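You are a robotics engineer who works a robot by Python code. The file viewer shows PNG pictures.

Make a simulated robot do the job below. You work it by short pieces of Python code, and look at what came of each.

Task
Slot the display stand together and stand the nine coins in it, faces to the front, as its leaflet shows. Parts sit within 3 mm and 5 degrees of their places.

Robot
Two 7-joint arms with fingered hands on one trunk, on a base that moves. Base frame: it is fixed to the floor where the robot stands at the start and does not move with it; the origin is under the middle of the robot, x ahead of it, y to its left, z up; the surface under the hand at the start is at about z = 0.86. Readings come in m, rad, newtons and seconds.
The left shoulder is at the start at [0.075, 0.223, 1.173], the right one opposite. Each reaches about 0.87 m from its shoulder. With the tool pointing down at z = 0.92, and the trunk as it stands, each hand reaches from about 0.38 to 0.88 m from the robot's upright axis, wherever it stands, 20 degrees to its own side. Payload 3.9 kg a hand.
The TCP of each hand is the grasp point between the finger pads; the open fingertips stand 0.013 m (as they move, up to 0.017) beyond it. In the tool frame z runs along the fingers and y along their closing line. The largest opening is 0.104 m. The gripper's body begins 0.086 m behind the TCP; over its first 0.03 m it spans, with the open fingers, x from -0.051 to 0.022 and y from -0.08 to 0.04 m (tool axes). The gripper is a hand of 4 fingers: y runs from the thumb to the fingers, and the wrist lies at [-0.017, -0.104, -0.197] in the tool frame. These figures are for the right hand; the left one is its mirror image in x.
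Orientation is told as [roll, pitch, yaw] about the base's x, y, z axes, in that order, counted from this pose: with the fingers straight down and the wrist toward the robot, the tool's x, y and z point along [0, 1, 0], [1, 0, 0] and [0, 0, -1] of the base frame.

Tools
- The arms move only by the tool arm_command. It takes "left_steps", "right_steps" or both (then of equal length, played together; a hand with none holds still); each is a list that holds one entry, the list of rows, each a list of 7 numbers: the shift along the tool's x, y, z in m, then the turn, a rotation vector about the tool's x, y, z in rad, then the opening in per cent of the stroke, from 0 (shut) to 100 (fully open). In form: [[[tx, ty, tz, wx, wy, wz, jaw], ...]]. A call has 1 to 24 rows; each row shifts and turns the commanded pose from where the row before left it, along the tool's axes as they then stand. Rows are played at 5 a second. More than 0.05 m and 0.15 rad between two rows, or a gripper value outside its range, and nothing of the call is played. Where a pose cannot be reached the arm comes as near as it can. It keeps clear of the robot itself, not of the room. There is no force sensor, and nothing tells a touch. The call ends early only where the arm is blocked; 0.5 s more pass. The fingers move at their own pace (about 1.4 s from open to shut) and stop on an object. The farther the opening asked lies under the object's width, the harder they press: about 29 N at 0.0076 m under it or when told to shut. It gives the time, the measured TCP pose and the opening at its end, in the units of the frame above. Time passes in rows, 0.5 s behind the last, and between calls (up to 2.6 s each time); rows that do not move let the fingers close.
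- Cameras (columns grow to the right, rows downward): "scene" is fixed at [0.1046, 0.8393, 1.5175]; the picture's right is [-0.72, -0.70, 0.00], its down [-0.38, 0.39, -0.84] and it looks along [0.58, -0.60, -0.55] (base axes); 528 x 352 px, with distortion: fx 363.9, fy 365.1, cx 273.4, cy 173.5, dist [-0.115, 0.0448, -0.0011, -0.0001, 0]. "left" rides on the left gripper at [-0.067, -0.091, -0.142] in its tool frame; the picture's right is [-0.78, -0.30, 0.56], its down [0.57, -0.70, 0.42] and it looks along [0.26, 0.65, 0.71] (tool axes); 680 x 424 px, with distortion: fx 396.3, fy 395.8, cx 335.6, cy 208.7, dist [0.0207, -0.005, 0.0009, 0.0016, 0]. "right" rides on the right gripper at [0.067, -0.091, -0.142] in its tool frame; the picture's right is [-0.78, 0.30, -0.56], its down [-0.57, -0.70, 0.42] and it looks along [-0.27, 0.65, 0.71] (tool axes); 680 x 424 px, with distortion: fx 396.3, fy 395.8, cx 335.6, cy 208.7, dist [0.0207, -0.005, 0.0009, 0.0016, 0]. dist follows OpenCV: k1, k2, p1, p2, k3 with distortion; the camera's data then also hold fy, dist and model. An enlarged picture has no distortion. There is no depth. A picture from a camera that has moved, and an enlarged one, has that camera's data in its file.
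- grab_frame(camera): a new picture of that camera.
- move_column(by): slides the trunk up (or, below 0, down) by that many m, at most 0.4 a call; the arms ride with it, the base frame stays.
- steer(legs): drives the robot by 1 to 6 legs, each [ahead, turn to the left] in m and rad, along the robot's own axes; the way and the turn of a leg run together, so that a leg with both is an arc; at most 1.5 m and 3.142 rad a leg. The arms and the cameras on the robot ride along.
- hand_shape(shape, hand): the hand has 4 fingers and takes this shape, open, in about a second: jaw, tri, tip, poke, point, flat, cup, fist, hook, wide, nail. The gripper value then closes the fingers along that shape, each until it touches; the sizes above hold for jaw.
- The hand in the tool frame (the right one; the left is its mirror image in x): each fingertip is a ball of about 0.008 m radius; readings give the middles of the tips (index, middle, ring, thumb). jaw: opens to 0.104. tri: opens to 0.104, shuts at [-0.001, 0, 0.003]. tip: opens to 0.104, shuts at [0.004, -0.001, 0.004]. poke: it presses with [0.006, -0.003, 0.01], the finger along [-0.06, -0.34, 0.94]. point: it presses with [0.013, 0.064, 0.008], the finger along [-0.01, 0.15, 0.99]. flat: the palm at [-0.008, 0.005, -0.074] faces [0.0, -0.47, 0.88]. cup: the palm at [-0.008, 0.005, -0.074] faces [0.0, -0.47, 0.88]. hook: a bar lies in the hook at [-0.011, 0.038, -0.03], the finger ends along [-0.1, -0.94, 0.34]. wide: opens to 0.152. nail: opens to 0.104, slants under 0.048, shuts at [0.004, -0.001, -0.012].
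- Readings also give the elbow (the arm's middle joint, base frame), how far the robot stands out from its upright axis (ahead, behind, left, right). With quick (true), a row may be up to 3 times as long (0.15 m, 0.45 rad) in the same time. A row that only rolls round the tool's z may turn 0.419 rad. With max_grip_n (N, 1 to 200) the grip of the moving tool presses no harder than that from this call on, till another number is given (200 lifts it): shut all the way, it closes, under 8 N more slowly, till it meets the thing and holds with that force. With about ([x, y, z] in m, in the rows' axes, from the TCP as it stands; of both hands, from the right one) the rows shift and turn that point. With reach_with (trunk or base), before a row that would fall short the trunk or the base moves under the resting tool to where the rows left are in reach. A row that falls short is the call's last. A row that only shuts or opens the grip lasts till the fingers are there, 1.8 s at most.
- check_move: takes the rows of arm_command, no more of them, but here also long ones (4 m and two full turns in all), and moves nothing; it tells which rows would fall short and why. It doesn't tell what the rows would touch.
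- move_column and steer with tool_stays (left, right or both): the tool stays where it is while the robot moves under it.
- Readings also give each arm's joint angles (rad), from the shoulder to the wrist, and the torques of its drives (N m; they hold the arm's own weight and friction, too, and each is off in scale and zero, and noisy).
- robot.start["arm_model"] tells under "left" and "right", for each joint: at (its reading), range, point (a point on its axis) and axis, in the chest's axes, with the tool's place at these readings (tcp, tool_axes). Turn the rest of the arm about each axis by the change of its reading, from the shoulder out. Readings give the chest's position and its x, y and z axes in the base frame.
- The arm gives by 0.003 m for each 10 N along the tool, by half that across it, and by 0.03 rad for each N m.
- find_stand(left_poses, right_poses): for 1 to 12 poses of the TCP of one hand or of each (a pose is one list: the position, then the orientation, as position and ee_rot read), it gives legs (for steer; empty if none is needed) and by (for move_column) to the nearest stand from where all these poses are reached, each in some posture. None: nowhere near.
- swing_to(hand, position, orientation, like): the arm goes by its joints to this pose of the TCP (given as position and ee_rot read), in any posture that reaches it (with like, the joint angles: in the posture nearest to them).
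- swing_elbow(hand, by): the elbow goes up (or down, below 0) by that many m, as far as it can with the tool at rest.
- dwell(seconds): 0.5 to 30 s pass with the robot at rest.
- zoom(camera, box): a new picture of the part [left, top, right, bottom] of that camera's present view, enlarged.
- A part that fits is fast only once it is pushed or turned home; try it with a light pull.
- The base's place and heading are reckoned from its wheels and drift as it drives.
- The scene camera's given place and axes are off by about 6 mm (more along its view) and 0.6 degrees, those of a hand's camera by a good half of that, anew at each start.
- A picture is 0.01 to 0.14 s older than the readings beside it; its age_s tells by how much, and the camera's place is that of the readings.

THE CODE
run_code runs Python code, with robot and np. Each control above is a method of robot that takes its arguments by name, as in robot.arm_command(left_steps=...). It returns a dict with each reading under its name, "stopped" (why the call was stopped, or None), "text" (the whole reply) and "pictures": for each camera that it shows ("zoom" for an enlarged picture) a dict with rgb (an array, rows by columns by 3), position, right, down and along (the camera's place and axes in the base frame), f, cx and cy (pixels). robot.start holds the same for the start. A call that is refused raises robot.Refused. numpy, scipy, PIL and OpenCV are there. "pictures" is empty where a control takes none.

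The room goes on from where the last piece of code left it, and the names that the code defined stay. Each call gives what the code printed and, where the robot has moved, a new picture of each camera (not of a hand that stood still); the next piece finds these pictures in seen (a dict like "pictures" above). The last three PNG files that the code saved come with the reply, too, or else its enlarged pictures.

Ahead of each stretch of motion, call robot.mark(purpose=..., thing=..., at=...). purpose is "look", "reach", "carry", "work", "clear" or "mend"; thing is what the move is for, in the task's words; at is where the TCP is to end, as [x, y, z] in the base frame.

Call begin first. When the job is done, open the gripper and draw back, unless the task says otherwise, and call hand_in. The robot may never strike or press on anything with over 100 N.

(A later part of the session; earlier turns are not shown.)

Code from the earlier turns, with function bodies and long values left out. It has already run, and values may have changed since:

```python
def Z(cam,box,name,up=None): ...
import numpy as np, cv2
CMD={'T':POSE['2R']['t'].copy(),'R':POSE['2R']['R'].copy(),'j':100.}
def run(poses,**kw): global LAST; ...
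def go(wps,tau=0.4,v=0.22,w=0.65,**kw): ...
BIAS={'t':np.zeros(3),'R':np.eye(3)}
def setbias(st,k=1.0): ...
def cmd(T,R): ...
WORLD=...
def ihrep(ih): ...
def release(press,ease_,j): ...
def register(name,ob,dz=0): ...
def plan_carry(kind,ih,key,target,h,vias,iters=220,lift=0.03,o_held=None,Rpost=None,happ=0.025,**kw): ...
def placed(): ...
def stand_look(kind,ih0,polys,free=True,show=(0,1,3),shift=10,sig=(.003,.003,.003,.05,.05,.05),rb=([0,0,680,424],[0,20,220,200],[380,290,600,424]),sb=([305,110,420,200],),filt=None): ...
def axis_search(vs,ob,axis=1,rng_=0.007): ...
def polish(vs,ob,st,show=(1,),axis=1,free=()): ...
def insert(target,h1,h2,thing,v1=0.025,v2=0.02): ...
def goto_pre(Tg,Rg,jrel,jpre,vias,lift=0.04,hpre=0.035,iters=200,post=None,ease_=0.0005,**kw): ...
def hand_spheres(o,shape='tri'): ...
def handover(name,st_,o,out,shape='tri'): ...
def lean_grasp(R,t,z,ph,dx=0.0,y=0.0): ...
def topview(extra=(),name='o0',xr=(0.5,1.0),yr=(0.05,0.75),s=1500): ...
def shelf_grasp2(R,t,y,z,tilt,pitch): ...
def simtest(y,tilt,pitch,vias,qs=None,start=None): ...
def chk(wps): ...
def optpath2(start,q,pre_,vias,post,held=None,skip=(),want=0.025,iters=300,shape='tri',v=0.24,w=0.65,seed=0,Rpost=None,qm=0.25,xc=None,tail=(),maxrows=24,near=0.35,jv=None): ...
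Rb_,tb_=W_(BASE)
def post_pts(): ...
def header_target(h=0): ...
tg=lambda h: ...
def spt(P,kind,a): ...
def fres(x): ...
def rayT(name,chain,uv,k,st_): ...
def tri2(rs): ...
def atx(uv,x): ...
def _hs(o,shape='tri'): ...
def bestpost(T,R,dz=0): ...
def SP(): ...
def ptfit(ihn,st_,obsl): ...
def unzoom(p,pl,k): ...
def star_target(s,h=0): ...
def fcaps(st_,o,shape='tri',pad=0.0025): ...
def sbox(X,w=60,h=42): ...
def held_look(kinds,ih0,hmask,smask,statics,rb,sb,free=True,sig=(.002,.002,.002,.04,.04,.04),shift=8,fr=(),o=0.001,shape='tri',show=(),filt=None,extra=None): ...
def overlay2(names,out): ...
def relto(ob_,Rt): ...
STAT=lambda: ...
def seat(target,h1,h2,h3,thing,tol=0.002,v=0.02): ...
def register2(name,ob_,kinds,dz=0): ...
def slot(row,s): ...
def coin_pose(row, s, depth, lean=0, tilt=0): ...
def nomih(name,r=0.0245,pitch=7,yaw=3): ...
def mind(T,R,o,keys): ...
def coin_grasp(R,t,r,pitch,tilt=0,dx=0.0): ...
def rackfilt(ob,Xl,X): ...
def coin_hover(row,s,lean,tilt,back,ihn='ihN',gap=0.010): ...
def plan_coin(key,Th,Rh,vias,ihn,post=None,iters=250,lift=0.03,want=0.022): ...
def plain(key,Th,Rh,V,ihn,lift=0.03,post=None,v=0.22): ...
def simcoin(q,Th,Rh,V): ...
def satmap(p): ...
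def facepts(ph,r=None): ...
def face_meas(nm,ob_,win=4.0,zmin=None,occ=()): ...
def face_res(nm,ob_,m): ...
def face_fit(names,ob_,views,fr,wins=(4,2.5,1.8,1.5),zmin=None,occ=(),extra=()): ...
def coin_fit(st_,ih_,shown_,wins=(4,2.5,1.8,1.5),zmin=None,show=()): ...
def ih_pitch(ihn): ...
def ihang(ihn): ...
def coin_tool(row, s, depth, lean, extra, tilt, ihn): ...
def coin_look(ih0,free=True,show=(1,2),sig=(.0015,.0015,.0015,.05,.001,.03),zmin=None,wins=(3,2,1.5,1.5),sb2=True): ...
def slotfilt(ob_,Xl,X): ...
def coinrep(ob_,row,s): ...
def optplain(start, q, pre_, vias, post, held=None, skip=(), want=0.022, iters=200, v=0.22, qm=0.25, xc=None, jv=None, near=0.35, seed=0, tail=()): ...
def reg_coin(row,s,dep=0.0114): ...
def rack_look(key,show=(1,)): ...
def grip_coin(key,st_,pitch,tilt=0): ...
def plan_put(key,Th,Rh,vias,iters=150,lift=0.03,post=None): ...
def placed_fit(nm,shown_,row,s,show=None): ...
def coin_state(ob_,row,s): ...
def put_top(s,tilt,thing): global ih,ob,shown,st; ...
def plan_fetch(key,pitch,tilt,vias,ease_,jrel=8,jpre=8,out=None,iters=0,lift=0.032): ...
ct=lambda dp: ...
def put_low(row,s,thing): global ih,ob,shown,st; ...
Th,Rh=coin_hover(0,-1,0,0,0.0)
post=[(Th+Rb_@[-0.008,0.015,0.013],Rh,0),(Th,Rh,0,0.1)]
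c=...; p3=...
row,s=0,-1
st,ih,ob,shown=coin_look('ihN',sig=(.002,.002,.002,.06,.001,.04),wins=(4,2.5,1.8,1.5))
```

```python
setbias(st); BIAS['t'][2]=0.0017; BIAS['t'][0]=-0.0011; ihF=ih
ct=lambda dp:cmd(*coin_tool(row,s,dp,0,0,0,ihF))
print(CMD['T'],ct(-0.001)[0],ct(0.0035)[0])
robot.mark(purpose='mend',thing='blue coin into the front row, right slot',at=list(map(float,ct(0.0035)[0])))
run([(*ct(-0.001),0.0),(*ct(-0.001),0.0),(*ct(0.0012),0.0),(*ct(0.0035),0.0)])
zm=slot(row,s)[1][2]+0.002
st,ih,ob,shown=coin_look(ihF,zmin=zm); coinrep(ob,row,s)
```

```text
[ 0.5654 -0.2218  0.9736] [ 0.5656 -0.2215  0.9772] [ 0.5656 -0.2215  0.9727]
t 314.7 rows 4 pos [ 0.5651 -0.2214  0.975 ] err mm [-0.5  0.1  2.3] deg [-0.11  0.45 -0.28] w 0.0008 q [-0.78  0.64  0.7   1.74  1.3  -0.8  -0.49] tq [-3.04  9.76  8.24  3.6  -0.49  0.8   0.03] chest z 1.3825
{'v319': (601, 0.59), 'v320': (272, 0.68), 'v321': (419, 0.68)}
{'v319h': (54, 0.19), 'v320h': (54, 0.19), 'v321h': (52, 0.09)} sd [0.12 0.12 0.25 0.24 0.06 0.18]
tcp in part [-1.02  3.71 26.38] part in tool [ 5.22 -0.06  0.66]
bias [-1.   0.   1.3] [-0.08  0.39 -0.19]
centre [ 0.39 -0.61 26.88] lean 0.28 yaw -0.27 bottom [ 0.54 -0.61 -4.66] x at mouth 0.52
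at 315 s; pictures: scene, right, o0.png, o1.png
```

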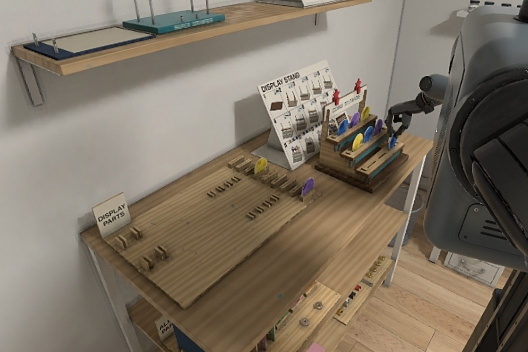

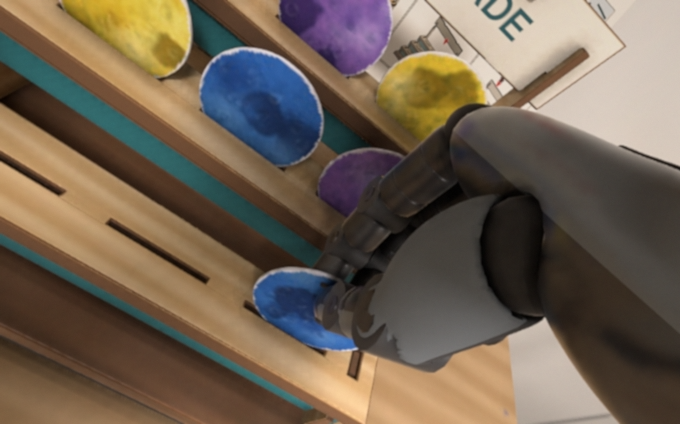

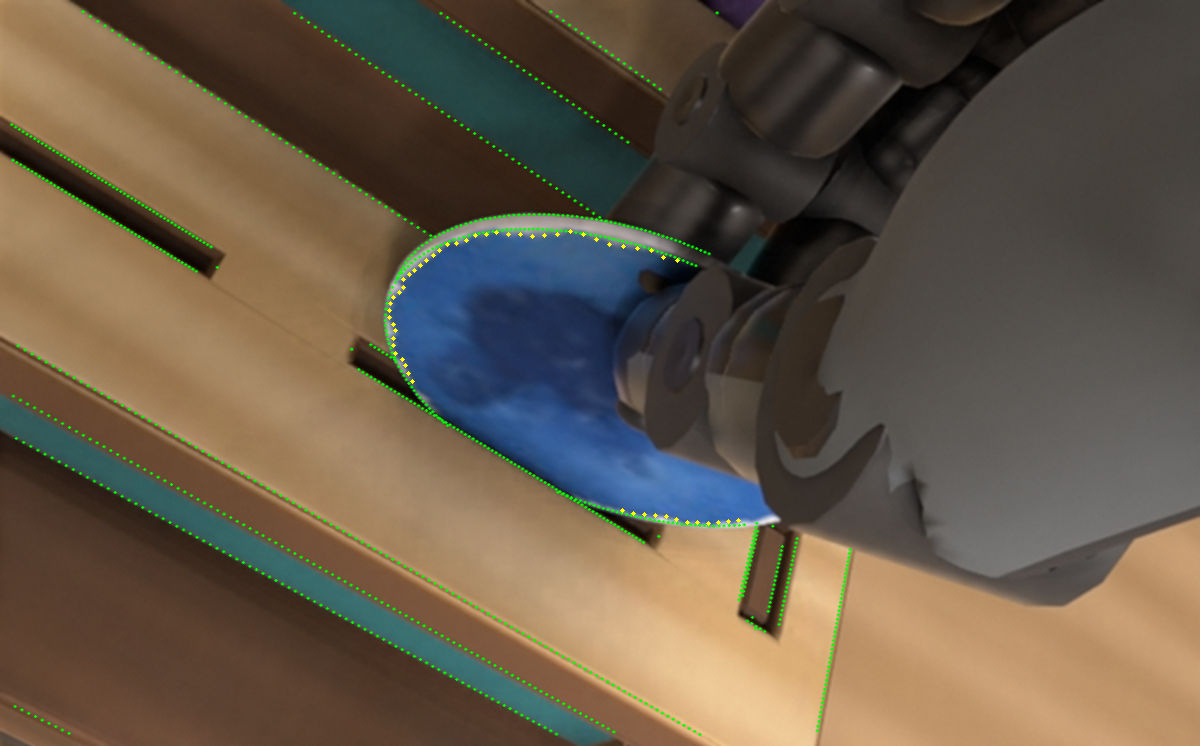

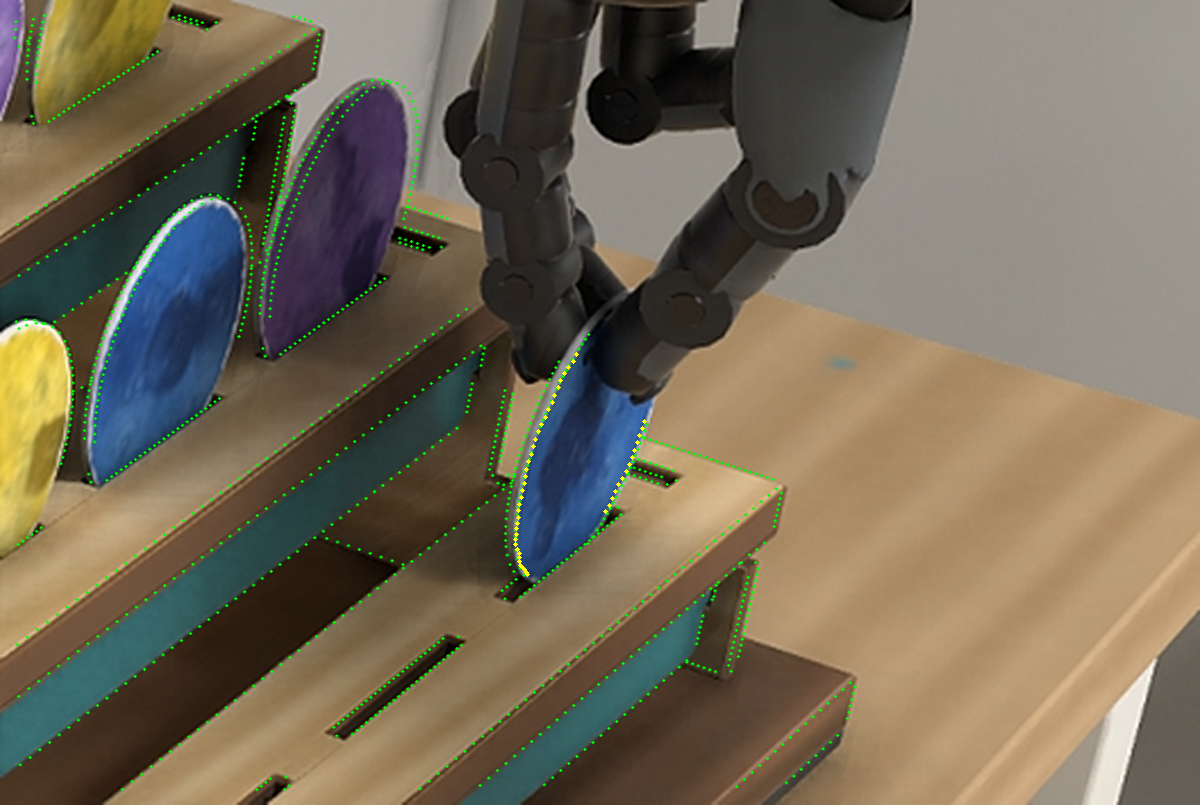

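```python
setbias(st); ihF=ih
robot.mark(purpose='work',thing='blue coin into the front row, right slot',at=list(map(float,ct(0.0128)[0])))
T_,R_=ct(0.0130)
go([(T_+Rb_@[0.0003,0,0],R_,0,0.014)],tau=0.2,w=0.15)
st,ih,ob,shown=coin_look(ihF,free=False,zmin=zm); coinrep(ob,row,s)
reg_coin(row,s); BIAS['t']*=0;BIAS['R']=np.eye(3)
p1,c,Tg=plan_fetch('c5',7.5,0,[[0.552,-0.14,1.01],[0.552,-0.05,1.015],[0.60,0.04,1.02],[0.75,0.125,1.015]],0.002,iters=0)
print(len(p1),np.round([q[0] for q in p1],3).tolist())
```

```text
t 315.9 rows 4 pos [ 0.5653 -0.2204  0.968 ] err mm [-0.3  0.5  3.6] deg [-0.26  0.15 -0.15] w 0.0008 q [-0.77  0.64  0.7   1.73  1.3  -0.79 -0.52] tq [-4.17  9.37  7.24  2.93 -0.6   0.52  0.11] chest z 1.3825
{'v323': (600, 0.59), 'v324': (277, 0.57), 'v325': (409, 0.73)}
{'v323h': (40, 0.2), 'v324h': (40, 0.2), 'v325h': (37, 0.1)} sd [0.12 0.14 0.37 0.38 0.06 0.22]
tcp in part [-1.03  4.12 26.09] part in tool [ 5.18 -0.06  0.61]
bias [-1.3  0.3  2.3] [-0.29  0.07  0.01]
centre [ 0.27 -0.22 19.85] lean 0.35 yaw 0.25 bottom [  0.46  -0.22 -11.69] x at mouth 0.39
cost 3.76 [[0.552, -0.14, 1.01], [0.552, -0.05, 1.015], [0.6, 0.04, 1.02], [0.75, 0.125, 1.015]]
 rows 18 close: {'thumb-Pk00': (np.float64(2.4), 0), 'index-Pk00': (np.float64(3.4), 1), 'middle-Pk00': (np.float64(3.7), 1)}
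 margins [0.24 0.77 1.83 0.16 1.54 0.92 2.48] end q [ 0.09  0.4   0.01  1.56  0.19 -0.9   0.3 ] elbow [0.35 0.07 1.12]
 rows 13 close: {'middle-Pk00': (np.float64(14.0), 0), 'thumb-Pk00': (np.float64(15.2), 0), 'index-Pk00': (np.float64(17.3), 0), 'middle-Pk10': (np.float64(20.9), 0)}
 margins [0.24 0.77 1.84 0.16 1.62 0.92 2.61] end q [ 0.08  0.42  0.02  1.63  0.22 -0.95  0.29] elbow [0.35 0.06 1.12]
 rows 5 close: {'thumb-c5': (np.float64(2.4), 2), 'index-c5': (np.float64(3.2), 4), 'middle-c5': (np.float64(4.2), 4)}
 margins [1.24 0.79 2.56 0.96 2.67 1.11 2.7 ] end q [ 0.1   0.38 -0.01  1.49  0.18 -0.83  0.3 ] elbow [0.35 0.07 1.12]
every row is in reach
18 [[0.566, -0.221, 0.97], [0.565, -0.221, 0.98], [0.564, -0.216, 0.993], [0.56, -0.191, 1.002], [0.555, -0.15, 1.008], [0.552, -0.107, 1.012], [0.555, -0.064, 1.014], [0.567, -0.024, 1.016], [0.587, 0.014, 1.018], [0.615, 0.045, 1.019], [0.651, 0.069, 1.018], [0.689, 0.09, 1.017], [0.726, 0.111, 1.015], [0.763, 0.13, 1.006], [0.798, 0.146, 0.99], [0.818, 0.157, 0.971], [0.822, 0.163, 0.957], [0.822, 0.164, 0.952]]
at 316 s; pictures: scene, right, o0.png, o1.png
```

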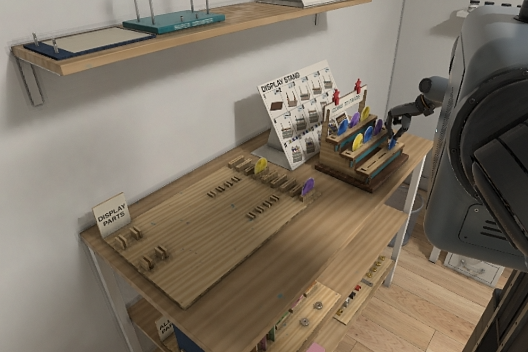

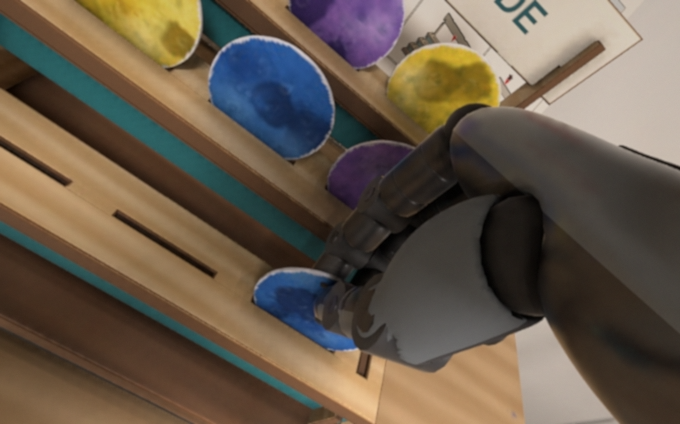

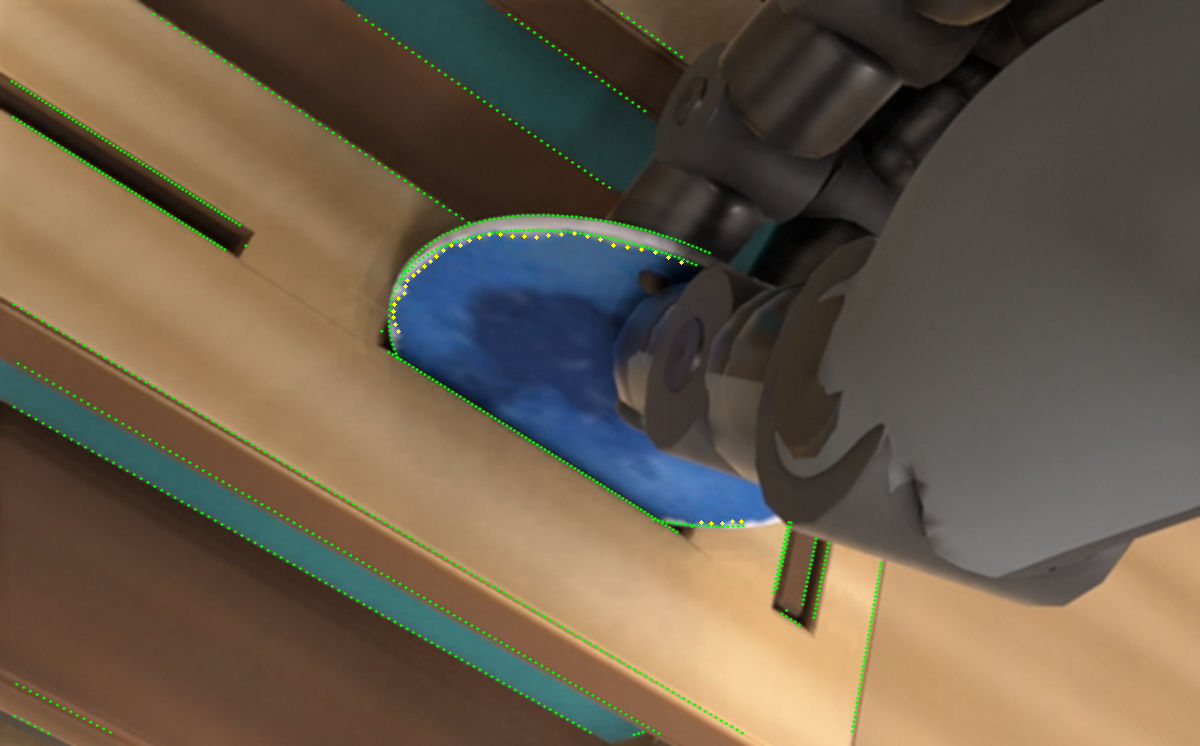

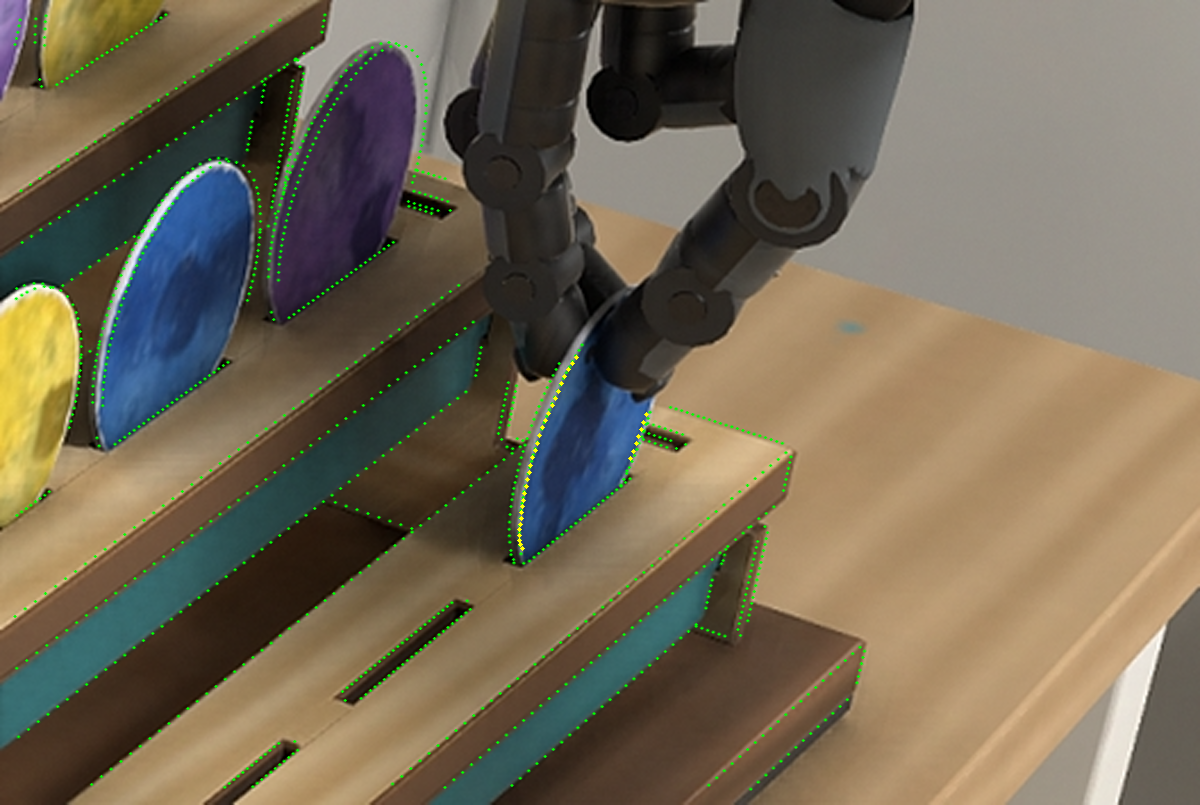

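```python
robot.mark(purpose='clear',thing='blue coin in the front row',at=list(map(float,CMD['T']+[0,0,0.03])))
release(0,0.002,8)
robot.mark(purpose='reach',thing='yellow coin for the front row',at=list(map(float,Tg)))
run(p1); st=rack_look('c5')
Z('scene',[310,72,410,172],'o1',2.2)
```

```text
t 317.4 rows 2 pos [ 0.5663 -0.2199  0.9687] err mm [0.7 1.  2.3] deg [-0.21  0.16 -0.14] w 0.0083 q [-0.78  0.64  0.7   1.73  1.3  -0.79 -0.52] tq [-3.36 10.45  7.82  4.17 -0.57  0.67  0.06] chest z 1.3825
t 321.5 rows 18 pos [0.8228 0.163  0.9547] err mm [ 1.2 -1.1  2.3] deg [0.01 0.11 0.13] w 0.0087 q [ 0.1   0.41 -0.    1.56  0.2  -0.91  0.3 ] tq [10.69  6.06  3.82  6.9  -1.11  0.87  0.03] chest z 1.3812
{'v326': (24, 0.44), 'v327': (38, 0.52)}
tcp in coin [ 0.5  3.4 51.4] bias [0.1 1.4 0.4]
at 321 s; pictures: scene, right, o0.png, o1.png
```

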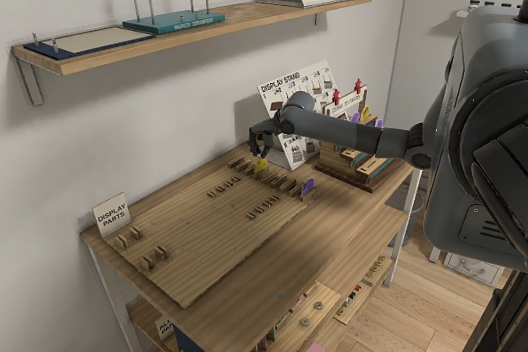

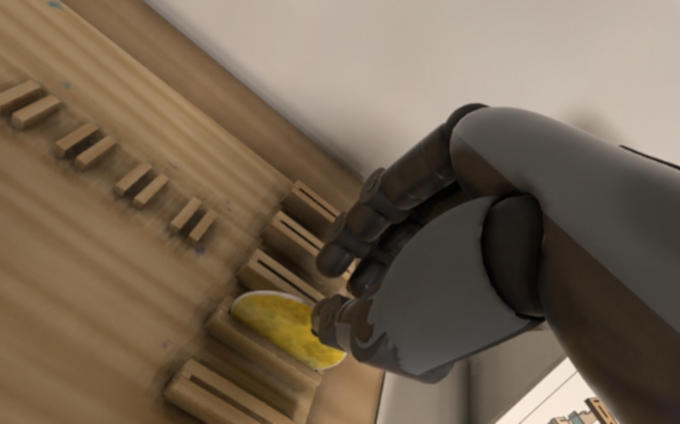

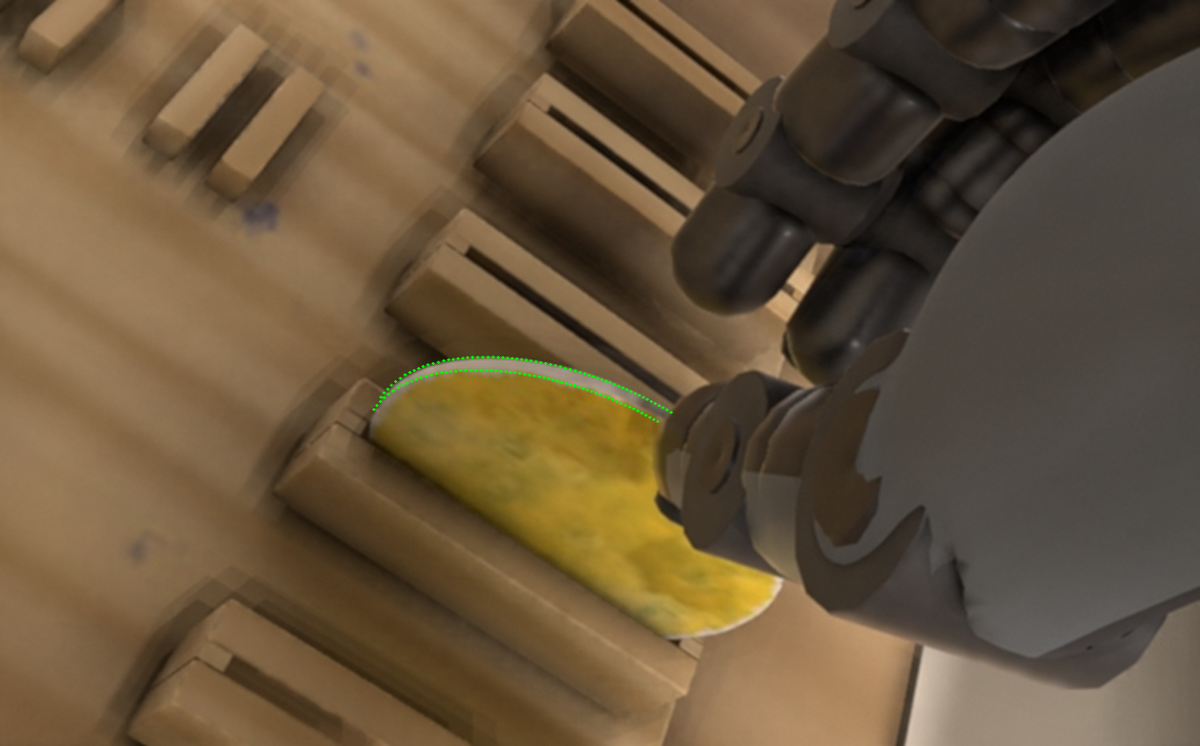

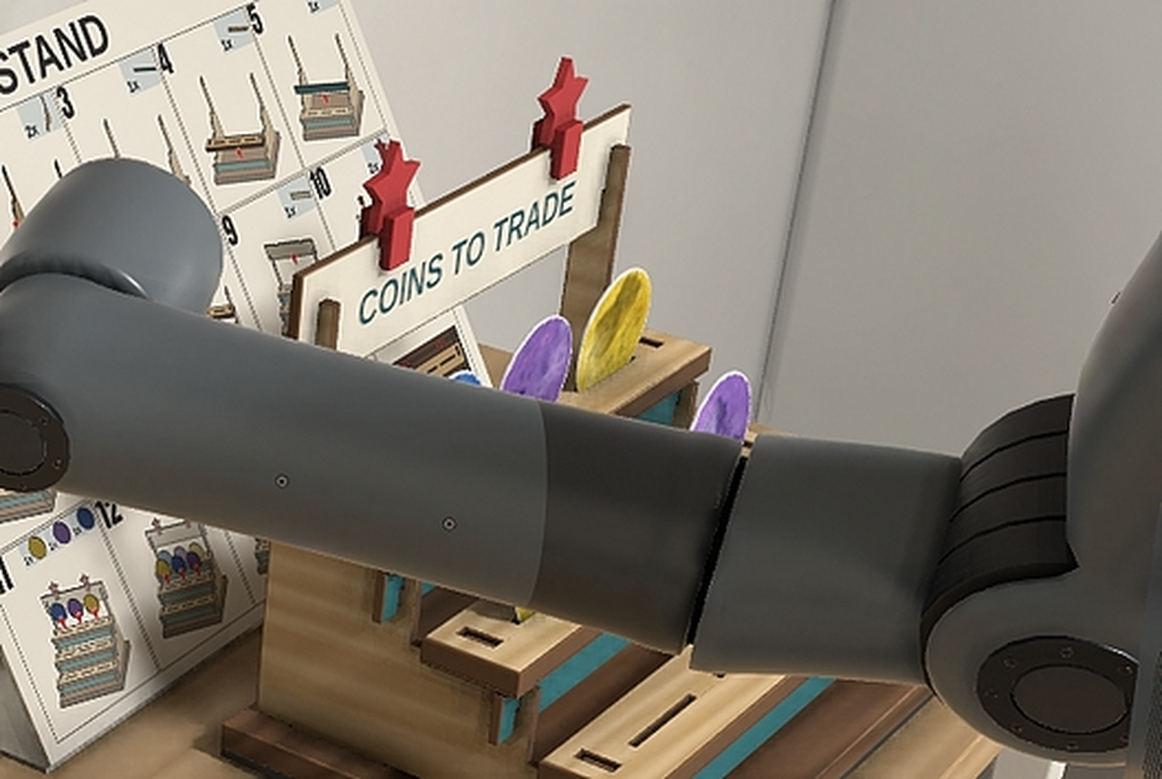

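```python
grip_coin('c5',st,7.5,0)
nomih('ihN',0.0255,6.0,1.0)
Th,Rh=coin_hover(0,0,0,0,0.0)
p3,c=plan_put('c5',Th,Rh,[[0.782,0.143,1.018],[0.67,0.085,1.033],[0.58,0.02,1.028],[0.548,-0.06,1.008]],iters=0,lift=0.038,post=[(Th+Rb_@[-0.008,0.015,0.013],Rh,0),(Th,Rh,0,0.1)])
```

```text
rows 5 close: {'thumb-c5': (np.float64(2.7), 2), 'index-c5': (np.float64(2.8), 4), 'middle-c5': (np.float64(3.7), 4)}
 margins [1.24 0.79 2.56 0.96 2.67 1.11 2.7 ] end q [ 0.09  0.39 -0.01  1.49  0.18 -0.83  0.3 ] elbow [0.35 0.07 1.12]
t 323.6 rows 6 pos [0.8211 0.1632 0.9256] err mm [-0.1  0.2 -0.5] deg [0.03 0.19 0.23] w 0.0011 q [ 0.1   0.39 -0.01  1.49  0.18 -0.83  0.3 ] tq [10.67  6.18  3.58  6.49 -1.08  0.8   0.06] chest z 1.3812
[[0.0071, 0.0068, 0.0044], [-0.0109, 0.0067, 0.003], [-0.0297, -0.0075, -0.0541], [0.0001, -0.0082, 0.0021]]
cost 3.84 [[0.782, 0.143, 1.018], [0.67, 0.085, 1.033], [0.58, 0.02, 1.028], [0.548, -0.06, 1.008]]
 rows 17 close: {'HELD-rack': (np.float64(0.5), 1), 'HELD-tray': (np.float64(1.9), 0), 'HELD-Psh1': (np.float64(10.5), 16), 'HELD-Pk00': (np.float64(14.7), 16), 'HELD-Psh2': (np.float64(17.4), 11), 'middle-Pk11': (np.float64(19.0), 16)}
 margins [0.24 0.77 1.93 0.13 1.77 0.89 2.69] end q [-0.87  0.55  0.63  2.01  1.09 -0.77 -0.27] elbow [ 0.11 -0.05  1.23]
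every row is in reach [ 0.5612 -0.1487  0.9879] [[0.821, 0.163, 0.929], [0.821, 0.163, 0.953], [0.792, 0.148, 1.0], [0.724, 0.113, 1.026], [0.651, 0.071, 1.032], [0.586, 0.018, 1.026], [0.554, -0.056, 1.01], [0.554, -0.13, 0.998], [0.561, -0.149, 0.988]]
at 324 s; pictures: scene, right
```

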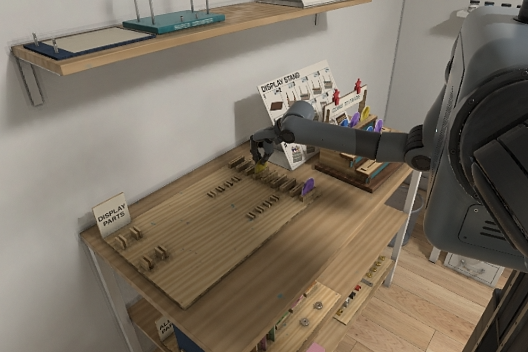

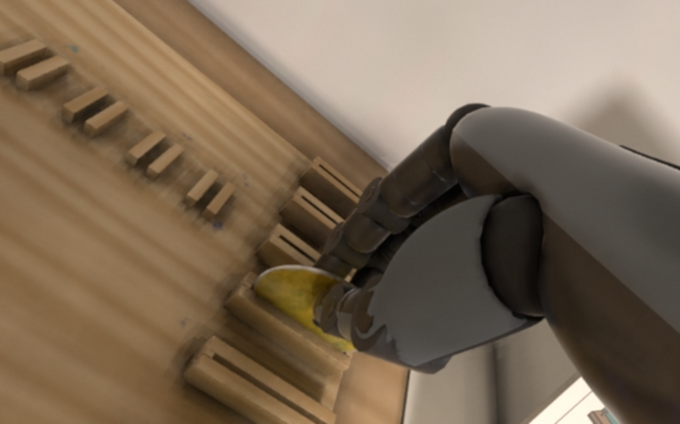

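```python
assert 'every row' in c
row,s=0,0
robot.mark(purpose='carry',thing='yellow coin for the front row',at=list(map(float,Th))); del WORLD['c5']; run(p3); st,ih,ob,shown=coin_look('ihN',sig=(.002,.002,.002,.06,.001,.04),wins=(4,2.5,1.8,1.5)); coinrep(ob,row,s)
```

```text
t 327.3 rows 17 pos [ 0.5625 -0.1485  0.9885] err mm [1.3 0.2 0.6] deg [0.19 0.4  0.32] w 0.0012 q [-0.86  0.55  0.64  2.01  1.09 -0.78 -0.28] tq [-3.75  7.63  7.27  3.62 -0.74  0.79  0.08] chest z 1.3812
{'v329': (675, 0.59), 'v330': (317, 0.77), 'v331': (445, 0.66)}
{'v329h': (63, 0.22), 'v330h': (71, 0.2), 'v331h': (68, 0.12)} sd [0.12 0.13 0.22 0.18 0.06 0.22]
tcp in part [-0.19  3.18 24.89] part in tool [6.22 0.03 1.65]
bias [ 0.6 -0.2  0.7] [0.21 0.38 0.35]
centre [ 0.53 -1.33 42.83] lean -0.59 yaw -0.29 bottom [ 0.21 -1.32 11.29] x at mouth 0.10
at 327 s; pictures: scene, right, o0.png, o1.png
```

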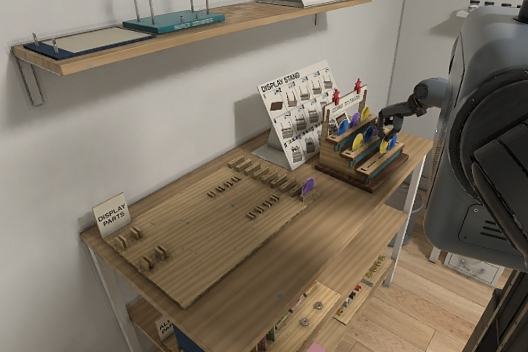

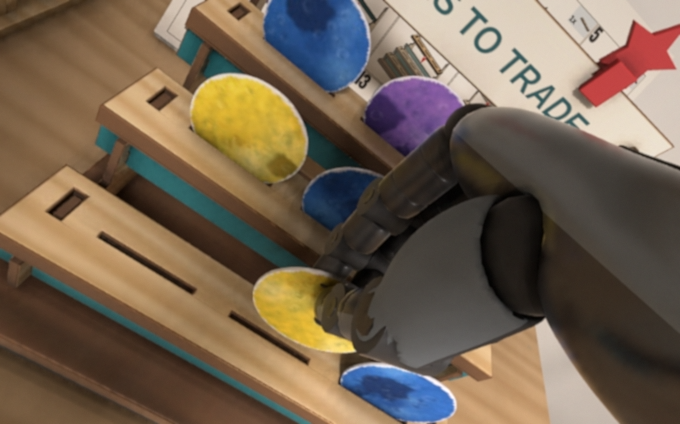

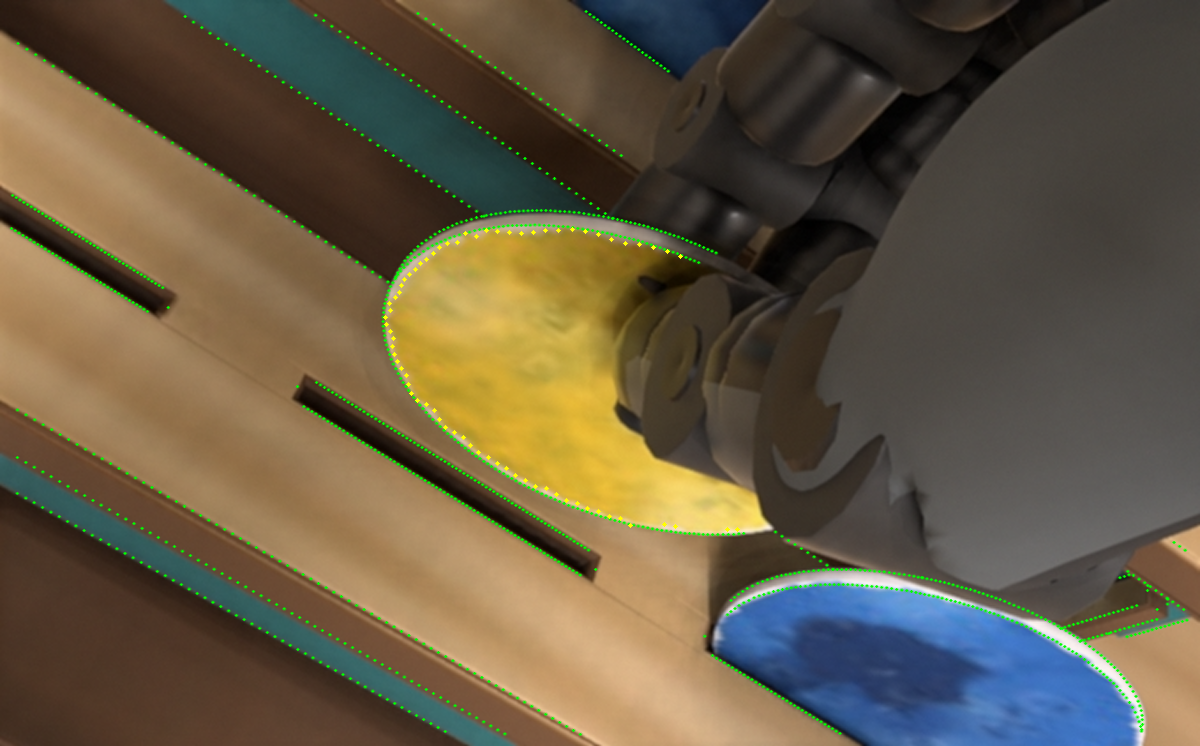

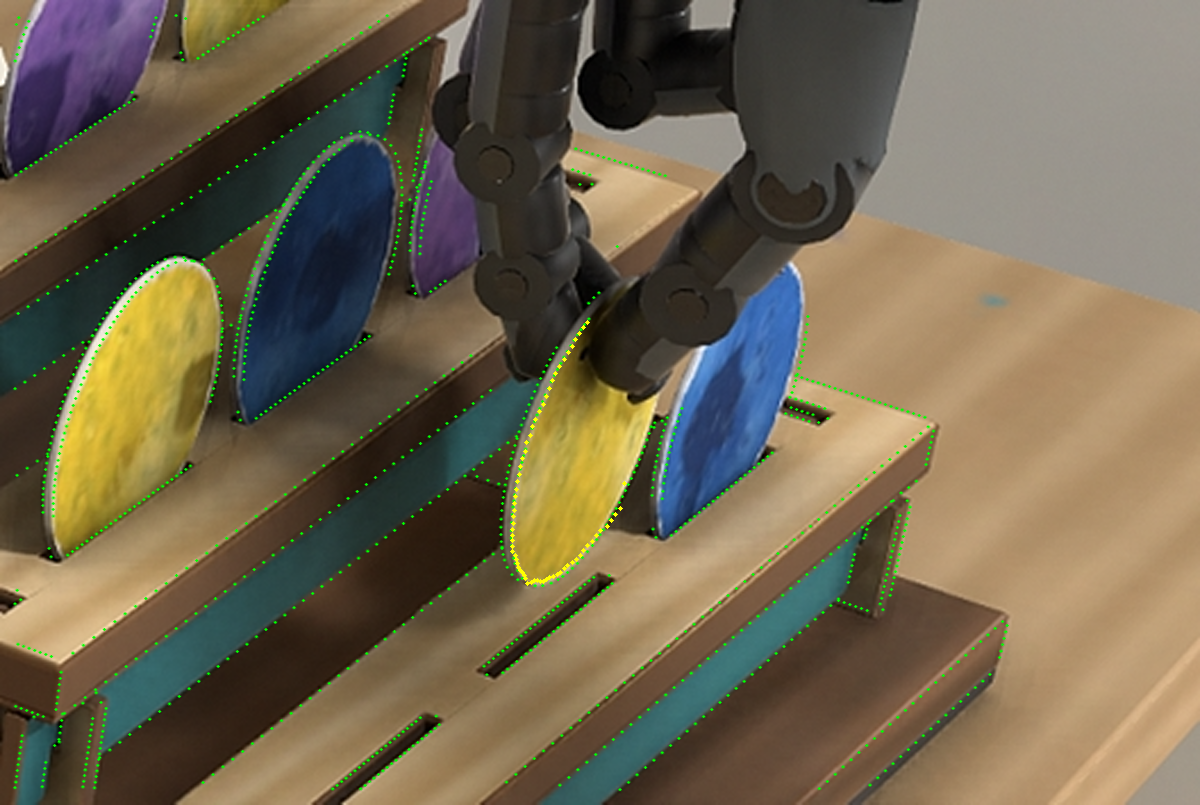

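```python
def put_low(row,s,thing):
    global st,ih,ob,shown
    setbias(st); BIAS['t'][0]=0.5*(BIAS['t'][0]-0.0006); ihF=ih
    def ct(dp):
        T_,R_=coin_tool(row,s,dp,0,0,0,ihF); return cmd(T_+Rb_@[0.0003,0,0],R_)
    T_,R_=coin_tool(row,s,0.0128,0,0,0,ihF); md=mind(T_,R_,0.0,[k for k in WORLD if k.startswith('Pk') or k in('Phdr',)]); print({k:float(v[0]) for k,v in md.items()})
    assert min(v[0] for v in md.values())>4
    robot.mark(purpose='work',thing=thing,at=list(map(float,ct(0.0128)[0])))
    go([(*ct(-0.0035),0,0.02),(*ct(0.003),0,0.012)],tau=0.2,w=0.15)
    zm=slot(row,s)[1][2]+0.002
    st,ih,ob,shown=coin_look(ihF,zmin=zm); coinrep(ob,row,s); c,ln,b=coin_state(ob,row,s)
    if b[2]>-1.6 or abs(b[0]-0.3)>1.2: print('NOT IN'); return
    setbias(st); ihF=ih
    go([(*ct(0.0130),0,0.014)],tau=0.2,w=0.15)
    st,ih,ob,shown=coin_look(ihF,free=False,zmin=zm); coinrep(ob,row,s)
put_low(0,0,'yellow coin into the front row, middle slot')
```

```text
{'Phdr': 116.7, 'Pk21': 74.7, 'Pk20': 81.8, 'Pk22': 88.4, 'Pk10': 36.6, 'Pk11': 14.5, 'Pk12': 40.8, 'Pk00': 31.0}
t 328.8 rows 6 pos [ 0.5611 -0.1474  0.9754] err mm [-0.1 -0.2  1.8] deg [ 0.04  0.56 -0.08] w 0.0012 q [-0.84  0.53  0.61  1.99  1.07 -0.75 -0.29] tq [-2.67  7.35  7.18  4.42 -0.67  0.82  0.01] chest z 1.3812
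{'v333': (640, 0.6), 'v334': (241, 0.51), 'v335': (437, 0.59)}
{'v333h': (39, 0.19), 'v334h': (51, 0.19), 'v335h': (45, 0.11)} sd [0.12 0.14 0.25 0.23 0.06 0.25]
tcp in part [-0.41  3.27 25.01] part in tool [6.27 0.02 1.42]
bias [-0.3 -0.2  0.9] [0.02 0.52 0.  ]
centre [ 0.14 -0.1  28.63] lean -0.20 yaw -0.12 bottom [ 0.03 -0.1  -2.92] x at mouth 0.04
t 330.0 rows 5 pos [ 0.5616 -0.1475  0.9642] err mm [ 0.3 -0.3  0.6] deg [ 0.08  0.26 -0.18] w 0.0009 q [-0.83  0.53  0.6   1.96  1.08 -0.74 -0.32] tq [-3.01  7.42  6.38  3.4  -0.78  0.66  0.  ] chest z 1.3812
{'v337': (630, 0.56), 'v338': (227, 0.42), 'v339': (445, 0.65)}
{'v337h': (34, 0.22), 'v338h': (37, 0.19), 'v339h': (36, 0.11)} sd [0.12 0.17 0.34 0.36 0.06 0.32]
tcp in part [-0.01  3.14 24.64] part in tool [6.25 0.06 2.18]
bias [ 0.1 -0.2  2. ] [ 0.14  0.23 -0.14]
centre [ 0.36  0.2  20.02] lean 0.31 yaw -0.90 bottom [  0.53   0.19 -11.53] x at mouth 0.47
at 330 s; pictures: scene, right, o0.png, o1.png
```

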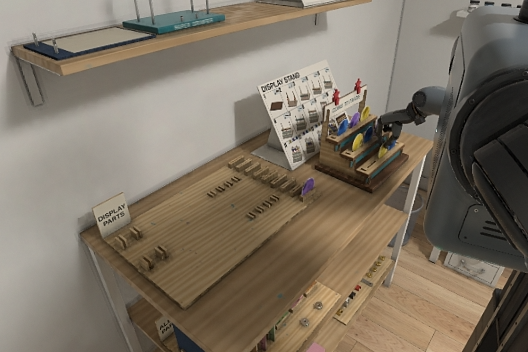

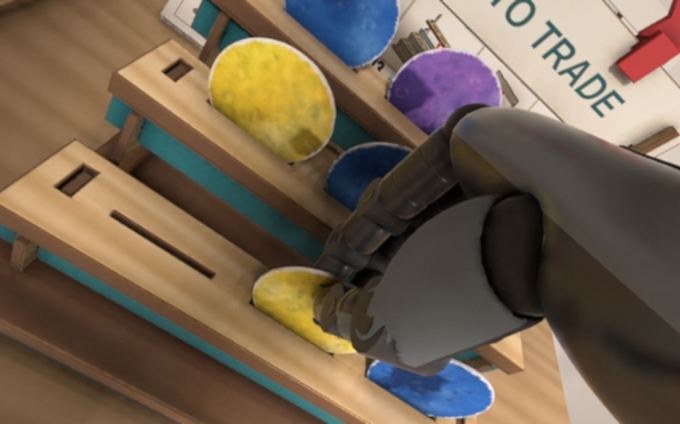

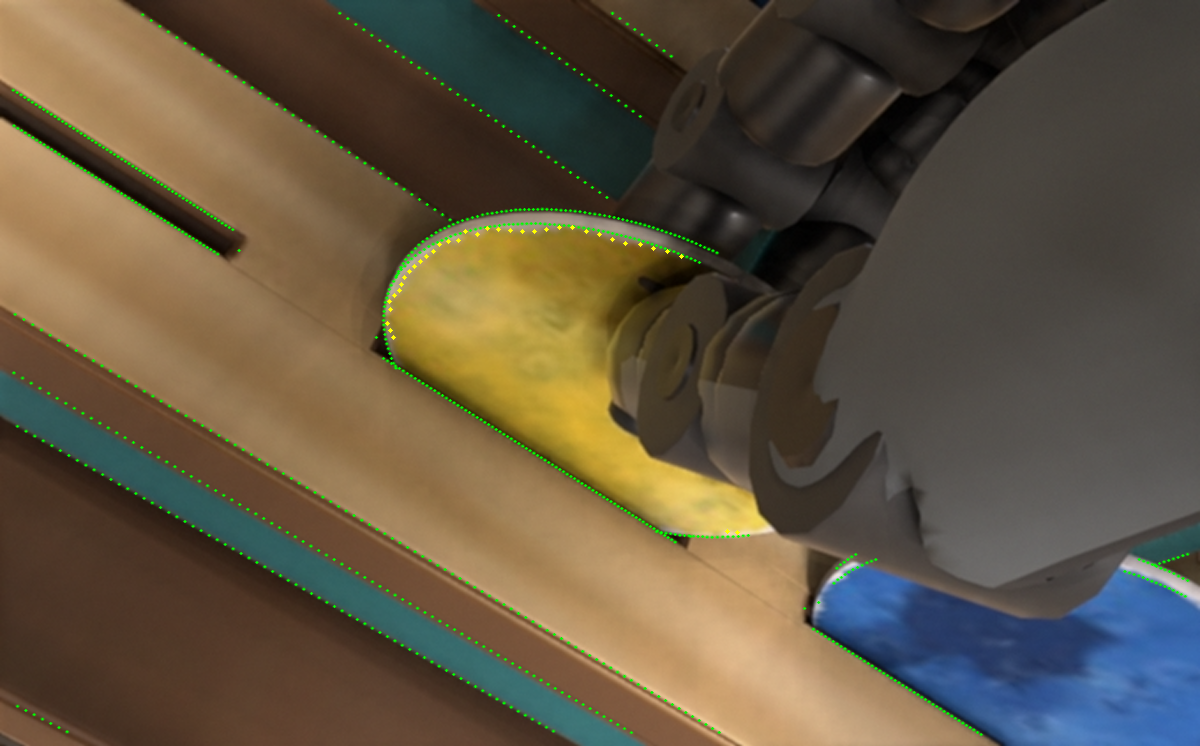

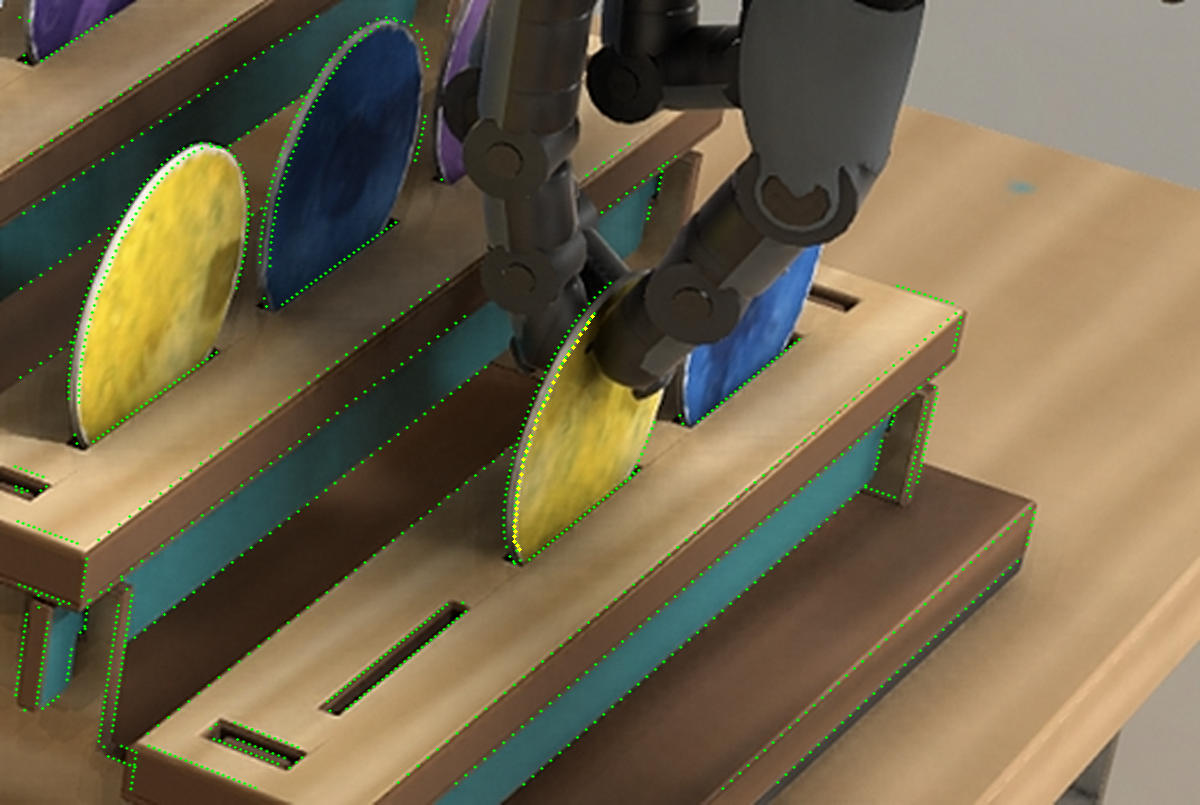

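```python
reg_coin(0,0); BIAS['t']*=0;BIAS['R']=np.eye(3)
p1,c,Tg=plan_fetch('c0',7.5,0,[[0.55,-0.06,1.005],[0.565,0.02,1.003],[0.61,0.10,0.995]],0.002,iters=0)
print(len(p1),np.round([q[0] for q in p1],3).tolist())
```

```text
cost 2.42 [[0.55, -0.06, 1.005], [0.565, 0.02, 1.003], [0.61, 0.1, 0.995]]
 rows 13 close: {'thumb-Pk01': (np.float64(2.5), 0), 'index-Pk01': (np.float64(3.2), 1), 'middle-Pk01': (np.float64(3.6), 1)}
 margins [0.25 0.56 1.93 0.15 1.77 1.02 2.68] end q [-0.48  0.16  0.02  2.14  0.05 -0.92  0.18] elbow [0.17 0.08 1.12]
 rows 8 close: {'middle-Pk01': (np.float64(12.9), 0), 'thumb-Pk01': (np.float64(13.2), 0), 'index-Pk01': (np.float64(15.9), 0), 'middle-Pk11': (np.float64(20.2), 0)}
 margins [0.25 0.58 1.95 0.15 1.85 1.02 2.78] end q [-0.49  0.18  0.05  2.2   0.09 -0.96  0.18] elbow [0.17 0.07 1.12]
 rows 5 close: {'thumb-c0': (np.float64(2.5), 2), 'index-c0': (np.float64(3.2), 4), 'middle-c0': (np.float64(4.2), 4)}
 margins [0.68 0.54 2.54 0.38 2.81 1.1  2.82] end q [-0.47  0.14  0.02  2.07  0.04 -0.84  0.18] elbow [0.17 0.08 1.12]
every row is in reach
13 [[0.561, -0.147, 0.969], [0.561, -0.147, 0.979], [0.56, -0.142, 0.992], [0.557, -0.118, 0.999], [0.553, -0.077, 1.003], [0.555, -0.035, 1.004], [0.564, 0.007, 1.003], [0.58, 0.046, 1.0], [0.601, 0.083, 0.996], [0.622, 0.117, 0.986], [0.635, 0.137, 0.97], [0.638, 0.144, 0.957], [0.638, 0.145, 0.952]]
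at 330 s; pictures: scene
```

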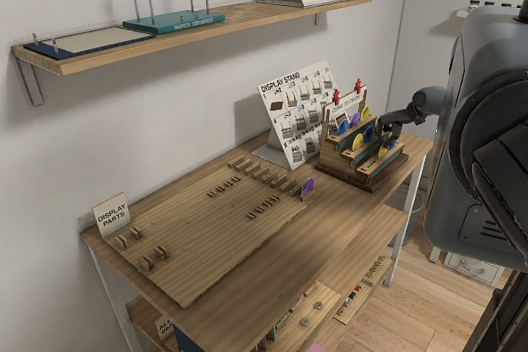

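```python
assert 'every row' in c
robot.mark(purpose='clear',thing='yellow coin in the front row',at=list(map(float,CMD['T']+[0,0,0.03])))
release(0,0.002,8)
robot.mark(purpose='reach',thing='purple coin for the front row',at=list(map(float,Tg)))
run(p1); st=rack_look('c0')
Z('scene',[310,72,410,172],'o1',2.2)
```

```text
t 331.5 rows 2 pos [ 0.5609 -0.1471  0.9676] err mm [-0.4  0.1  2. ] deg [ 0.19  0.38 -0.16] w 0.0092 q [-0.83  0.53  0.6   1.97  1.08 -0.74 -0.31] tq [-3.26  8.43  7.8   4.41 -0.65  0.74  0.08] chest z 1.3812
t 334.6 rows 13 pos [0.6382 0.1448 0.9538] err mm [ 0.5 -0.6  1.3] deg [ 0.13  0.47 -0.28] w 0.0099 q [-0.48  0.22  0.    2.14  0.06 -0.92  0.25] tq [ 2.97  3.01  2.73  7.18 -0.96  0.92  0.06] chest z 1.3823
{'v340': (24, 0.59), 'v341': (40, 0.33)}
tcp in coin [ 0.2  2.  51.3] bias [-0.  -0.   0.3]
at 335 s; pictures: scene, right, o0.png, o1.png
```

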